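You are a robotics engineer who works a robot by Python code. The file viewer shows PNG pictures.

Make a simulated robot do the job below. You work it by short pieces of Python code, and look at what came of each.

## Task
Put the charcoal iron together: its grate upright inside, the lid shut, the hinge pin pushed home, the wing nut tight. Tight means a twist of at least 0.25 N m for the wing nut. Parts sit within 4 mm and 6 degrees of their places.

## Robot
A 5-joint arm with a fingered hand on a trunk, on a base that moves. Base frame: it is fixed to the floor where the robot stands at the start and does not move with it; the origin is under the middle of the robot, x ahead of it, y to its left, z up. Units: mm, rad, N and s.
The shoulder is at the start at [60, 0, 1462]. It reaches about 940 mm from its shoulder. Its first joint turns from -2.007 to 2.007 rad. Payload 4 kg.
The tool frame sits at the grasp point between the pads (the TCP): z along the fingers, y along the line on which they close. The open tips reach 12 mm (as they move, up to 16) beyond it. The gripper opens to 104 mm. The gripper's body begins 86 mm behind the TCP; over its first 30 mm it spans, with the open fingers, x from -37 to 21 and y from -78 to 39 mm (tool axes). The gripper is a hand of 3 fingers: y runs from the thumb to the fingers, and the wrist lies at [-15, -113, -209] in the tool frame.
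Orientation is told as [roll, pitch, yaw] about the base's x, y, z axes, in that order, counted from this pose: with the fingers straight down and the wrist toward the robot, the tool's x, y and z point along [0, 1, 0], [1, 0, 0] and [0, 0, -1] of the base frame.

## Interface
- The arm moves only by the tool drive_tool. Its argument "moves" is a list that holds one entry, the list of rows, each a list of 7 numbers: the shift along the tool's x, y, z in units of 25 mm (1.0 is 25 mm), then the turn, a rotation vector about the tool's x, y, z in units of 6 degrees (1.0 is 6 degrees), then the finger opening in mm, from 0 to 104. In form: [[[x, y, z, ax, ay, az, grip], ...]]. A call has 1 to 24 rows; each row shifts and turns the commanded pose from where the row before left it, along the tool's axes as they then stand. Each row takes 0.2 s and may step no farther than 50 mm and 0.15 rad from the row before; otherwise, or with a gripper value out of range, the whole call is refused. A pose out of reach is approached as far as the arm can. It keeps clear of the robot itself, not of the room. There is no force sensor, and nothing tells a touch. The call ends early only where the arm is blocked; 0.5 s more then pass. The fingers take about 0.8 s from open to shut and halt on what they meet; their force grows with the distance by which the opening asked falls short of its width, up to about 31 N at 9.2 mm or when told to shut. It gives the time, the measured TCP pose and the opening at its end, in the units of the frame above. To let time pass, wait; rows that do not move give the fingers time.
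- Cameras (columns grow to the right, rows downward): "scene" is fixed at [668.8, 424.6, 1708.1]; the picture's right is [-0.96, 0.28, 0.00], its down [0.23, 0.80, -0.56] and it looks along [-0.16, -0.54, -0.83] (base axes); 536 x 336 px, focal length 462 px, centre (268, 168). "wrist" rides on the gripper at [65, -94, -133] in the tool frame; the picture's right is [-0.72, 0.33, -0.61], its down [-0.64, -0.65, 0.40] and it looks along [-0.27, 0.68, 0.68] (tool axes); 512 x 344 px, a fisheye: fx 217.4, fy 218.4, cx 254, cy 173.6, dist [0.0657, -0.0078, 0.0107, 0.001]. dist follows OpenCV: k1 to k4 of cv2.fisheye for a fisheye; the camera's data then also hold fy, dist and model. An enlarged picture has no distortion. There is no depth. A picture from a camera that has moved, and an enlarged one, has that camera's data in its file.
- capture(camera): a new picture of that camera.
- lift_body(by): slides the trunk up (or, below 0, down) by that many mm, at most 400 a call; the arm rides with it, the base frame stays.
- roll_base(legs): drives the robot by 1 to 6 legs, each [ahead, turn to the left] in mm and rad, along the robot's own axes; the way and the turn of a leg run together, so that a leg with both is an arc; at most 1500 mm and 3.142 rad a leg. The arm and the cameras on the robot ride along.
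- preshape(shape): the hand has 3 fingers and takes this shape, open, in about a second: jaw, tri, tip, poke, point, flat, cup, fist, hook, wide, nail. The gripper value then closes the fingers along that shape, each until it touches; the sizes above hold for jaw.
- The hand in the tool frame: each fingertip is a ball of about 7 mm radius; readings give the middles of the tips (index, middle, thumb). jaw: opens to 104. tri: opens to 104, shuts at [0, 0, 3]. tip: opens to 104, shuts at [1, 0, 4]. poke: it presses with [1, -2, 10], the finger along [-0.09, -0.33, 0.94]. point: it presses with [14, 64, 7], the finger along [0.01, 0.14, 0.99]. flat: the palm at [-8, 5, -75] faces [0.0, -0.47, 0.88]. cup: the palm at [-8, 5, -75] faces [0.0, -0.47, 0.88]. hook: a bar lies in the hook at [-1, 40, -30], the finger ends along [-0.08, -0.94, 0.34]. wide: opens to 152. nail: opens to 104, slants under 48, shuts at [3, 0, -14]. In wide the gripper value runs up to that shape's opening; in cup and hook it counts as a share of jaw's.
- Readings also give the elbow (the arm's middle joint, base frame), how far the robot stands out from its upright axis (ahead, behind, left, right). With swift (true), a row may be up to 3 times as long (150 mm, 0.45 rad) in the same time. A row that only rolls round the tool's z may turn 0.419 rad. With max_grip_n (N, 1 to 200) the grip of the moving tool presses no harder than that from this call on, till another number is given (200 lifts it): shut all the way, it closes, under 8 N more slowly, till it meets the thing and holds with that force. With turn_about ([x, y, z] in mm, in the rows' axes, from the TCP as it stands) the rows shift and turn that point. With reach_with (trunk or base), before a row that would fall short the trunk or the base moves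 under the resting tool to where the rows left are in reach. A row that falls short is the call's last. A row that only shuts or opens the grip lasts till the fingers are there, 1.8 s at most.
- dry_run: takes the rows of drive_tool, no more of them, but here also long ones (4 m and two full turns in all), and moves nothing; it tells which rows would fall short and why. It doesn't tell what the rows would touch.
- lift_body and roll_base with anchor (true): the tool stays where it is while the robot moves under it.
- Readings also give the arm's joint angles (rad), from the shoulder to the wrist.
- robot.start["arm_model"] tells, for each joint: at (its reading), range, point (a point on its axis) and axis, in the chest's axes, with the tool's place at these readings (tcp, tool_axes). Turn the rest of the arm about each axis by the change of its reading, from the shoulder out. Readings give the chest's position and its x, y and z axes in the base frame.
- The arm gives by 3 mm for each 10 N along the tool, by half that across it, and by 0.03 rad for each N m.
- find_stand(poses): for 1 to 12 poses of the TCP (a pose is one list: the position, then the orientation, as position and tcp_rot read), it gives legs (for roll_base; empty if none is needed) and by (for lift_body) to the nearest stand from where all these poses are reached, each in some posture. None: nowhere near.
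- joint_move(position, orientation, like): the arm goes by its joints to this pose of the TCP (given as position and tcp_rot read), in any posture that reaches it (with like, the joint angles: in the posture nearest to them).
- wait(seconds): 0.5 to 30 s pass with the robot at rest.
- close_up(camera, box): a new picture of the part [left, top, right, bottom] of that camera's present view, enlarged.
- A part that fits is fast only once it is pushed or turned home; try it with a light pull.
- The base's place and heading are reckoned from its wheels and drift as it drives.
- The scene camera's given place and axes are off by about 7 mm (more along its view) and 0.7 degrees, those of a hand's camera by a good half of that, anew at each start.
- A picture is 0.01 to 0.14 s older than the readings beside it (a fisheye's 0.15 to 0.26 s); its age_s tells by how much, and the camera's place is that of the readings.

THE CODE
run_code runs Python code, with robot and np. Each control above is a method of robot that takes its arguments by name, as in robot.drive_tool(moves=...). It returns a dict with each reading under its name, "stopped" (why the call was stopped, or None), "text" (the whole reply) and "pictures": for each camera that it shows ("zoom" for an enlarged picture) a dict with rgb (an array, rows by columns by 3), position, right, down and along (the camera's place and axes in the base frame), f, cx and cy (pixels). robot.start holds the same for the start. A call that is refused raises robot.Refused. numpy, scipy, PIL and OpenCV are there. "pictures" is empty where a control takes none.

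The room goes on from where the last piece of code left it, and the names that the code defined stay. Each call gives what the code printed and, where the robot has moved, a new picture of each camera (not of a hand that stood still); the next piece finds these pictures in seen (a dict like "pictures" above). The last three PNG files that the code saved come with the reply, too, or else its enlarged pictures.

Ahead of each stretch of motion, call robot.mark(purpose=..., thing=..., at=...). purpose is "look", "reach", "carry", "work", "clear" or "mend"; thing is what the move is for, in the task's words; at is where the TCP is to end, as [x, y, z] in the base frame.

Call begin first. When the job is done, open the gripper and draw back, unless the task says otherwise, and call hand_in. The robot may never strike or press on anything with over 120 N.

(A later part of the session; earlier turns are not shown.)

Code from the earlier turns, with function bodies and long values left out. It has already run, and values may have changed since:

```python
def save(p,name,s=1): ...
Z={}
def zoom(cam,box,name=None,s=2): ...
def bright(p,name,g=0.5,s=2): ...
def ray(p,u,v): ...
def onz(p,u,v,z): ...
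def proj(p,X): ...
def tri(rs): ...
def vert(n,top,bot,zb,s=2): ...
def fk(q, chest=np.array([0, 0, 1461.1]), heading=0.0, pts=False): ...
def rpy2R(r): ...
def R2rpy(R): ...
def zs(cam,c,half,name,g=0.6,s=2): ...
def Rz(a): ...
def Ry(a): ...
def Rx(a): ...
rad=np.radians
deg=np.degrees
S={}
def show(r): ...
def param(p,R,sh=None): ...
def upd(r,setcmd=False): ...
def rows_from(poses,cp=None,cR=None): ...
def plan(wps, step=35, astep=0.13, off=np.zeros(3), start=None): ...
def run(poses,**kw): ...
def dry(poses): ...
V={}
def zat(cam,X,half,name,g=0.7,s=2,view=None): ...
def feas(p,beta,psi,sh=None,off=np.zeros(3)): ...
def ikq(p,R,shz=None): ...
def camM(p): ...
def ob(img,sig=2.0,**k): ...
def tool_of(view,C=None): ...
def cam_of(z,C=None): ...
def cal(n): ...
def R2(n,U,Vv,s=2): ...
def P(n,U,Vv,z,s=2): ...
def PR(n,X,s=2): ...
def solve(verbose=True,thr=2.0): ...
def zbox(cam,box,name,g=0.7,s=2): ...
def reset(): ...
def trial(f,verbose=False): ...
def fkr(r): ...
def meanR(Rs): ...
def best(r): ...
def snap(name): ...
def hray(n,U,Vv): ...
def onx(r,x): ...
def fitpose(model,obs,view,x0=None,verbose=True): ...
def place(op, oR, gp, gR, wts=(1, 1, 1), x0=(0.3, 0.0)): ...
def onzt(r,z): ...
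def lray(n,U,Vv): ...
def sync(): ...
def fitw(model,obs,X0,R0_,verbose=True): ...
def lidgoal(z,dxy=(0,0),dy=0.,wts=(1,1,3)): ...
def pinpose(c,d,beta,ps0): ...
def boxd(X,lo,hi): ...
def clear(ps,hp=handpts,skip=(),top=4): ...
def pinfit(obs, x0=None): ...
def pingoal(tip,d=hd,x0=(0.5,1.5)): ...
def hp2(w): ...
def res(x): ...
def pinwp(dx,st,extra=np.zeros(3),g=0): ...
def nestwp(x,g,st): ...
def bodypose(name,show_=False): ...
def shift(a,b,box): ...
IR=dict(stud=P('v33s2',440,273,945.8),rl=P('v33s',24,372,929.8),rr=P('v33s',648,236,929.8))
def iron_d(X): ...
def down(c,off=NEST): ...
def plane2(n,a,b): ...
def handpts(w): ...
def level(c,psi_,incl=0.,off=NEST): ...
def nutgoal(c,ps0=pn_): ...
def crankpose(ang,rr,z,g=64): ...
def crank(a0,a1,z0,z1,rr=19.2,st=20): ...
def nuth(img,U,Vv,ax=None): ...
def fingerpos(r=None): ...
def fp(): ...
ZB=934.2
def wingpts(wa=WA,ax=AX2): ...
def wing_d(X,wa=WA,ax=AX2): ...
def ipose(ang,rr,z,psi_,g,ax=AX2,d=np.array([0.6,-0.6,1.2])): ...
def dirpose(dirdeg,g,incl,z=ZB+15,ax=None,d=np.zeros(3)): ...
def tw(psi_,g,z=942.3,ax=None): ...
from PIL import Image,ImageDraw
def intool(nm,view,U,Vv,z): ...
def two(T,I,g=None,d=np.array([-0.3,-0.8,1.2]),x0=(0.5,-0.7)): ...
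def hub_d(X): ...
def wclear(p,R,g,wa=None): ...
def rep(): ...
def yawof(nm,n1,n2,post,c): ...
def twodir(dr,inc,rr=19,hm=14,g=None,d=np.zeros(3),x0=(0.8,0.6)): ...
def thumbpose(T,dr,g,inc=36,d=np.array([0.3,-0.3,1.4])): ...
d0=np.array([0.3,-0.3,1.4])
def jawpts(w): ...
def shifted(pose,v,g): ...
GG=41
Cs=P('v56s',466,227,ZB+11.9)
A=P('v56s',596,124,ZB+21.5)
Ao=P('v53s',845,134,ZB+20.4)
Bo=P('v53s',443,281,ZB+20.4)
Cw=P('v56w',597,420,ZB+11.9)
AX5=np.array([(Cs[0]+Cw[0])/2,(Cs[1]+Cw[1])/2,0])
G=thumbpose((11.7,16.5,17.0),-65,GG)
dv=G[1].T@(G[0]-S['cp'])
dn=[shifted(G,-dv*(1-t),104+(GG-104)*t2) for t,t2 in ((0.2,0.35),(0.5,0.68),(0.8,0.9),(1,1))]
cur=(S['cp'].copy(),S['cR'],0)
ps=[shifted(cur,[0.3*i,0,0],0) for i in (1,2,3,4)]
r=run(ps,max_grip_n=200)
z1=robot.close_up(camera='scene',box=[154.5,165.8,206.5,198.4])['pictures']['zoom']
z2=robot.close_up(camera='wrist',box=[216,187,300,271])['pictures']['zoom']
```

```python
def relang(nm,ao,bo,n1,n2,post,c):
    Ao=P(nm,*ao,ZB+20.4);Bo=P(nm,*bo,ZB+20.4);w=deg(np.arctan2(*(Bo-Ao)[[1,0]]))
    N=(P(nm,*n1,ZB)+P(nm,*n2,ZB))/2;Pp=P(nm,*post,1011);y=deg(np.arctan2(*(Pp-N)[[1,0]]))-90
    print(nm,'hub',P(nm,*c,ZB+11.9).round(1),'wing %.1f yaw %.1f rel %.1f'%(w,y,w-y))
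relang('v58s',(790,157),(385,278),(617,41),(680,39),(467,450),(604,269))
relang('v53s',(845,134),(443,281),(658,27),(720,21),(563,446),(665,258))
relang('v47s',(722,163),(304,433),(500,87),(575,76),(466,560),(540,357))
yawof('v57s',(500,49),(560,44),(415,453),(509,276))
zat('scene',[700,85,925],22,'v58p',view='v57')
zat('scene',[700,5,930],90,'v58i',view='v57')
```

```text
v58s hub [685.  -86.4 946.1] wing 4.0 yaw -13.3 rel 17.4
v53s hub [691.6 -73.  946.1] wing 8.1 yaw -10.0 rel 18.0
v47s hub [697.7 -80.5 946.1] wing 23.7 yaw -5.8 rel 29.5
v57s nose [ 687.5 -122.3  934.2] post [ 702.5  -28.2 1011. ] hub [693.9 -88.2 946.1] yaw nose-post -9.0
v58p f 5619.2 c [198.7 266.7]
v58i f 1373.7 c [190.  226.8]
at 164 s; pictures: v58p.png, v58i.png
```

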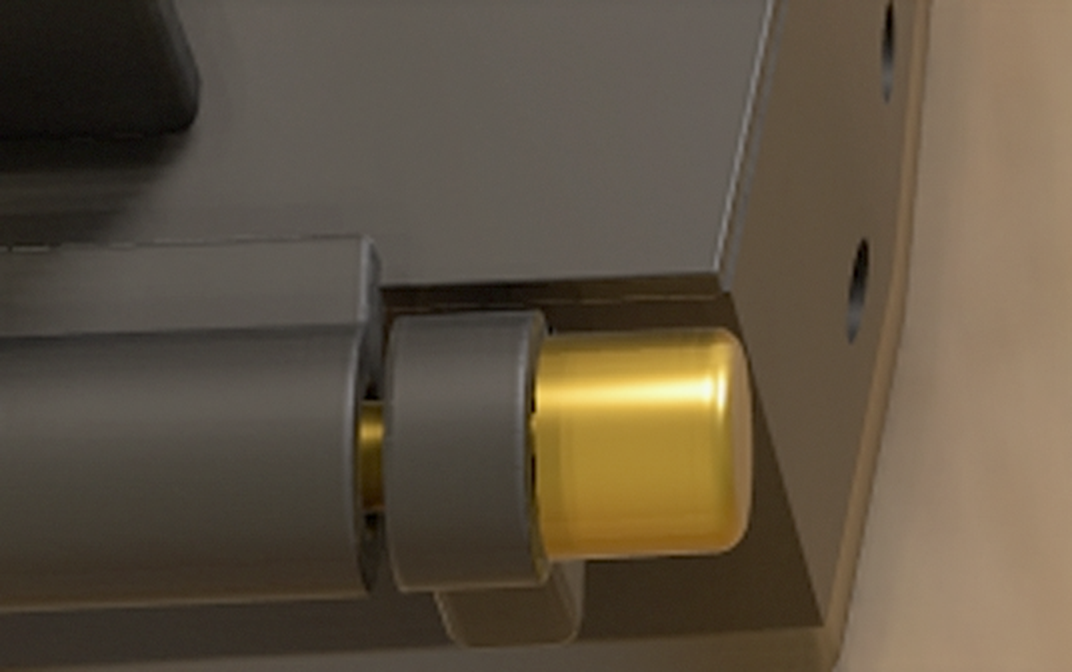

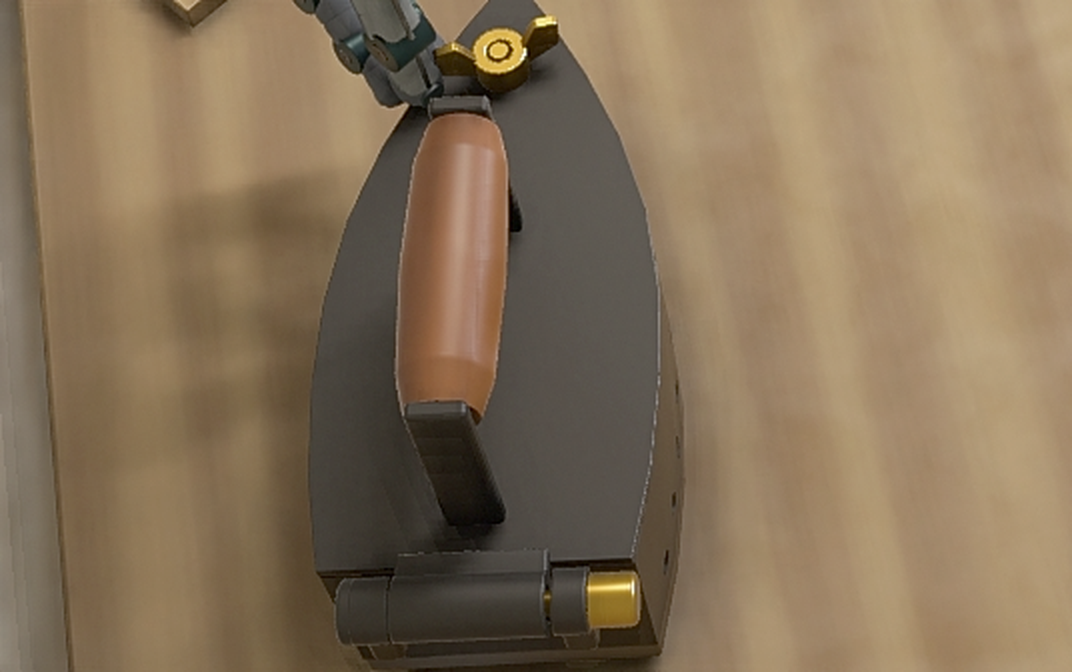

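```python
AX5=np.array([685.0,-86.4,0]);WA=rad(4);IR['stud']=np.array([AX5[0],AX5[1],IR['stud'][2]]);IR['yaw']=rad(-13.3)
b_,p_,_,_=param(S['cp'],S['cR']);c0=S['cp'].copy()
ps=plan([(c0+[6,-1,3],b_,p_,14),(c0+[10,-6,18],b_,p_,32),(c0+[8,-18,55],b_,p_,55,42),(c0+[-25,-45,135],b_,p_,80,48)])
for p,R,g in ps: print(p.round(1),round(g),wclear(p+d0,R,g),end=' ');clear([(p+d0,R,g)],jawpts,top=3)
robot.mark(purpose='clear',thing='wing nut',at=[float(x) for x in ps[-1][0]])
r=run(ps)
r=robot.wait(seconds=1.0);upd(r)
snap('v59');zat('scene',AX5+[0,0,945],26,'v59s');zat('scene',[712,80,925],42,'v59p');zat('wrist',[703,0,925],75,'v59w',g=0.55)
```

```text
[722.7 -93.9 939. ] 14 [24.2, 29.4, 4.0, 16.0] [(('ttip', 'body'), (5.4, 0)), (('mtip', 'body'), (8.8, 0)), (('itip', 'body'), (15.9, 0))]
[726.7 -98.9 954. ] 32 [33.7, 40.7, 10.5, 24.6] [(('mtip', 'body'), (22.5, 0)), (('ttip', 'body'), (25.6, 0)), (('itip', 'body'), (29.0, 0))]
[ 724.7 -110.9  991. ] 55 [51.8, 58.6, 48.7, 59.3] [(('ttip', 'postF'), (43.4, 0)), (('ttip', 'handle'), (48.2, 0)), (('mtip', 'body'), (49.6, 0))]
[ 708.2 -124.4 1031. ] 68 [77.9, 82.5, 91.1, 100.3] [(('ttip', 'postF'), (67.2, 0)), (('ttip', 'handle'), (71.1, 0)), (('cam', 'wall'), (72.8, 0))]
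[ 691.7 -137.9 1071. ] 80 [113.4, 116.7, 135.0, 144.2] [(('cam', 'wall'), (89.2, 0)), (('ttip', 'postF'), (106.5, 0)), (('ttip', 'handle'), (108.4, 0))]
t 165.6 pos [690.3, -139.3, 1073.8] rot [0.025, 0.627, -1.142] w 81.7 stopped None
  tips [[6.3, 47.5, 4.2], [-10.8, 46.9, 4.7], [-0.3, -48.9, 3.4]] q [0.361, 0.929, 0.0, 1.726, 0.0, 0.461, 0.796] chest [165.0, -0.7, 1431.4] [163.6, -2.3, 0.001]
  err [-1.4  -1.37  2.78] rot err deg [ 0.06 -0.08 -0.43]
v59s f 4742.8 c [187.9 181.1]
v59p f 2942.9 c [191.6 265.9]
v59w f 458.4 c [132.4 229.7]
at 167 s; pictures: scene, wrist, v59s.png, v59p.png, v59w.png
```

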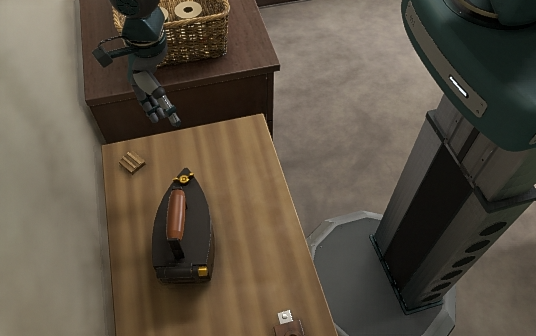

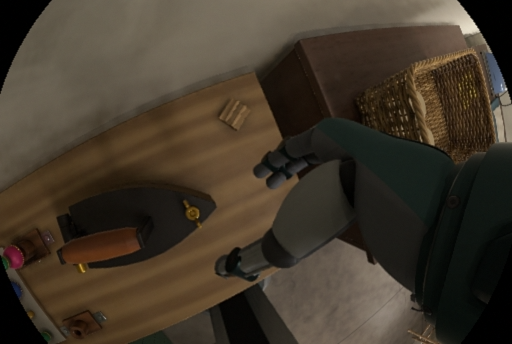

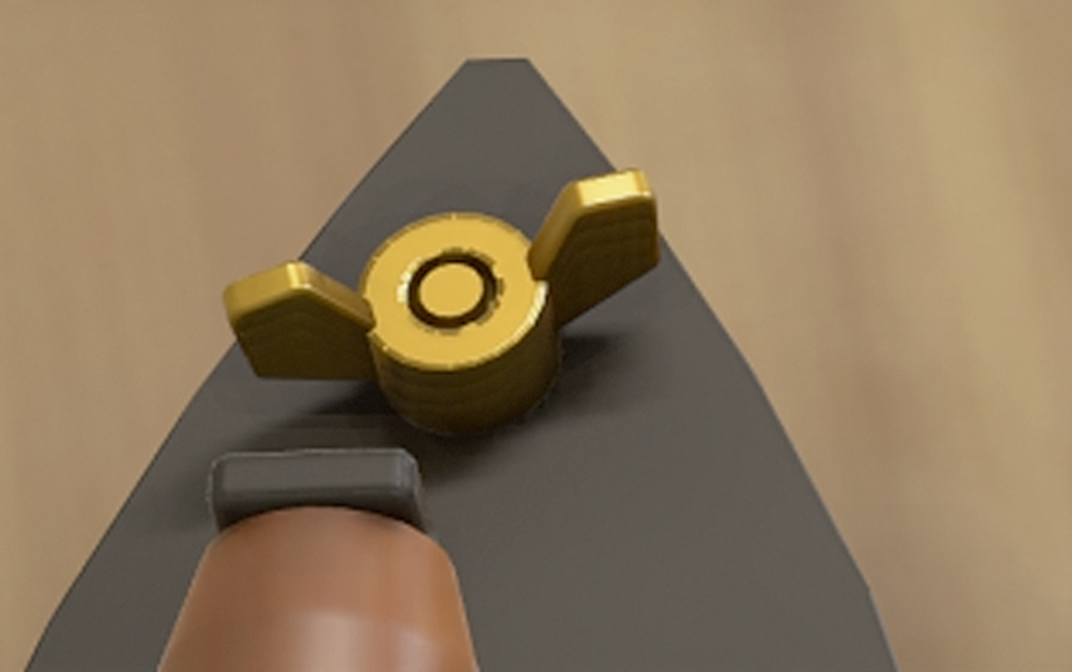

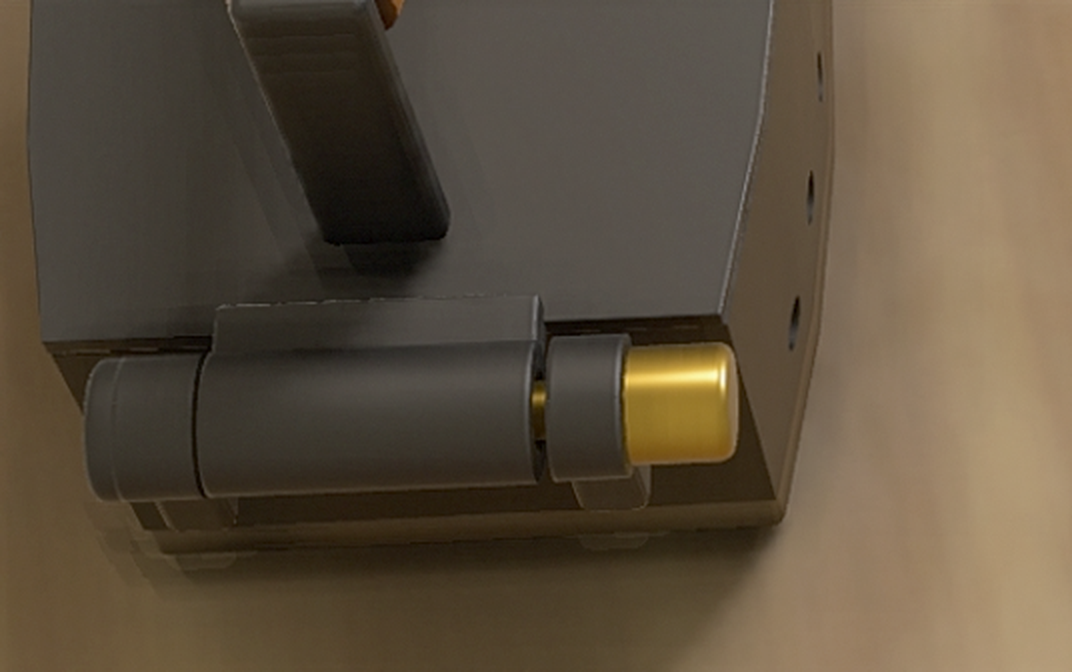

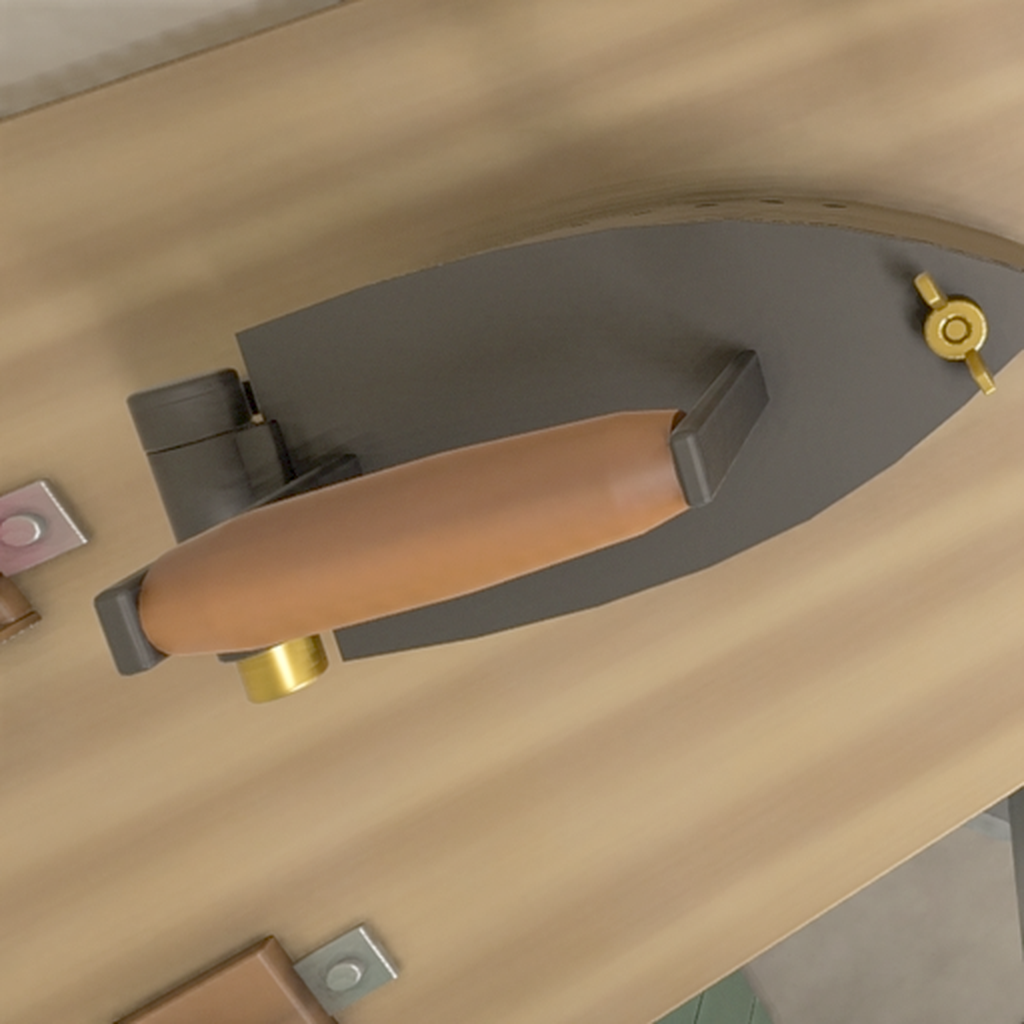

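```python
relang('v59s',(638,177),(233,298),(466,61),(527,60),(315,470),(452,290))
def headlen(nm,k,e): 
    a=P(nm,*k,934);b=P(nm,*e,934);print(nm,a.round(1),b.round(1),np.linalg.norm(a-b).round(1))
headlen('v47p',(503,390),(705,360));headlen('v53p',(532,425),(738,412));headlen('v58p',(532,440),(738,437))
rl=P('v59p',41,340,ZB);rr2=P('v59p',722,316,ZB);print('heel corners',rl.round(1),rr2.round(1),'mid',((rl+rr2)/2).round(1))
zat('scene',[690,92,925],14,'v59q')
a0=robot.start['pictures']['scene']['rgb'];a1=V['v59']['scene']['rgb']
Image.fromarray(np.hstack([a0,a1]).astype(np.uint8)).resize((2*a0.shape[1]*3//2,a0.shape[0]*3//2),Image.LANCZOS).save('cmp.png')
```

```text
v59s hub [685.  -86.3 946.1] wing 4.0 yaw -13.4 rel 17.4
v47p [682.3 109.3 934. ] [667.8 111.1 934. ] 14.6
v53p [690.7 117.4 934. ] [676.3 120.6 934. ] 14.8
v58p [695.9 103.7 934. ] [681.5 107.6 934. ] 14.9
heel corners [771.9  72.3 934.2] [680.4  95.5 934.2] mid [726.2  83.9 934.2]
v59q f 7385.2 c [205.  268.8]
at 167 s; pictures: v59q.png, cmp.png
```

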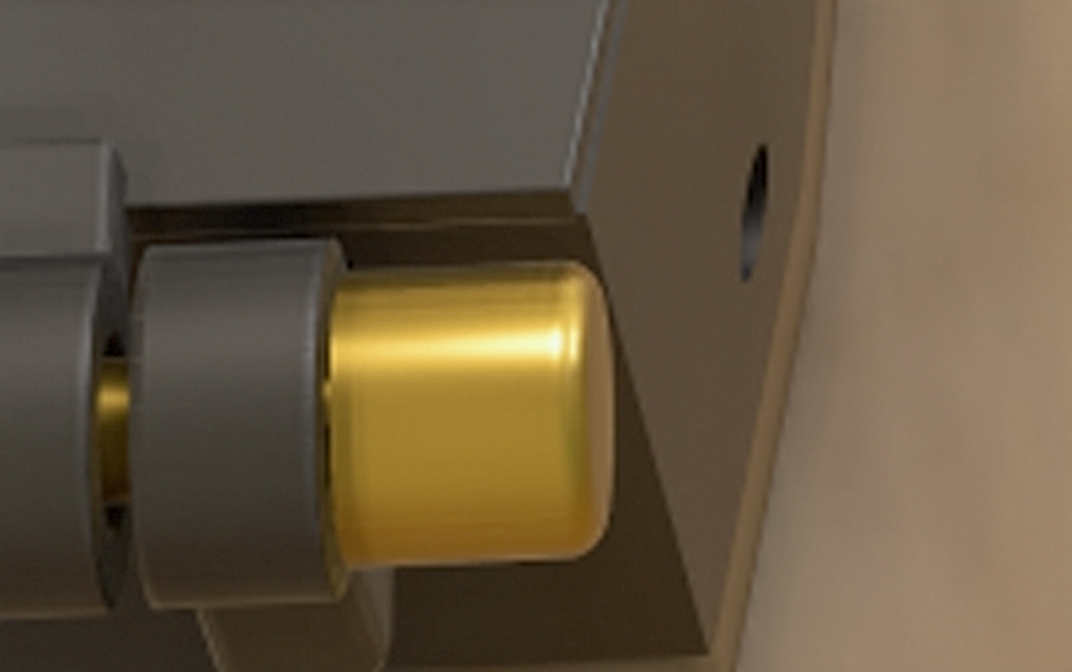

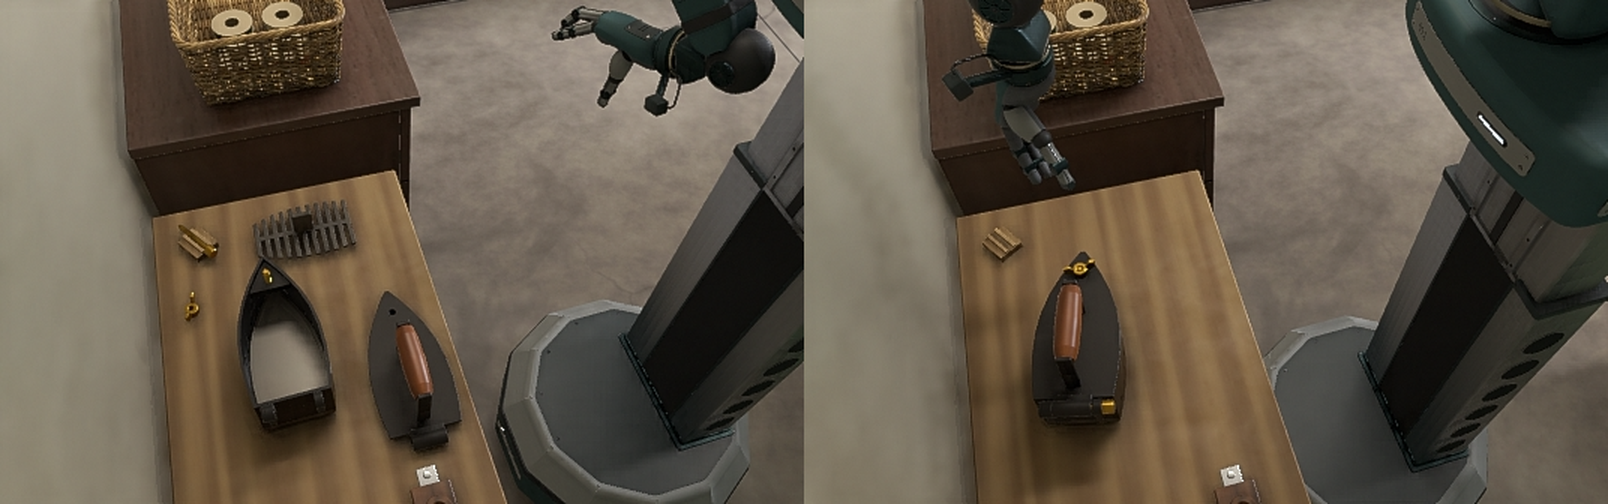

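Request:
hand_in()

```text
Handed in.
```

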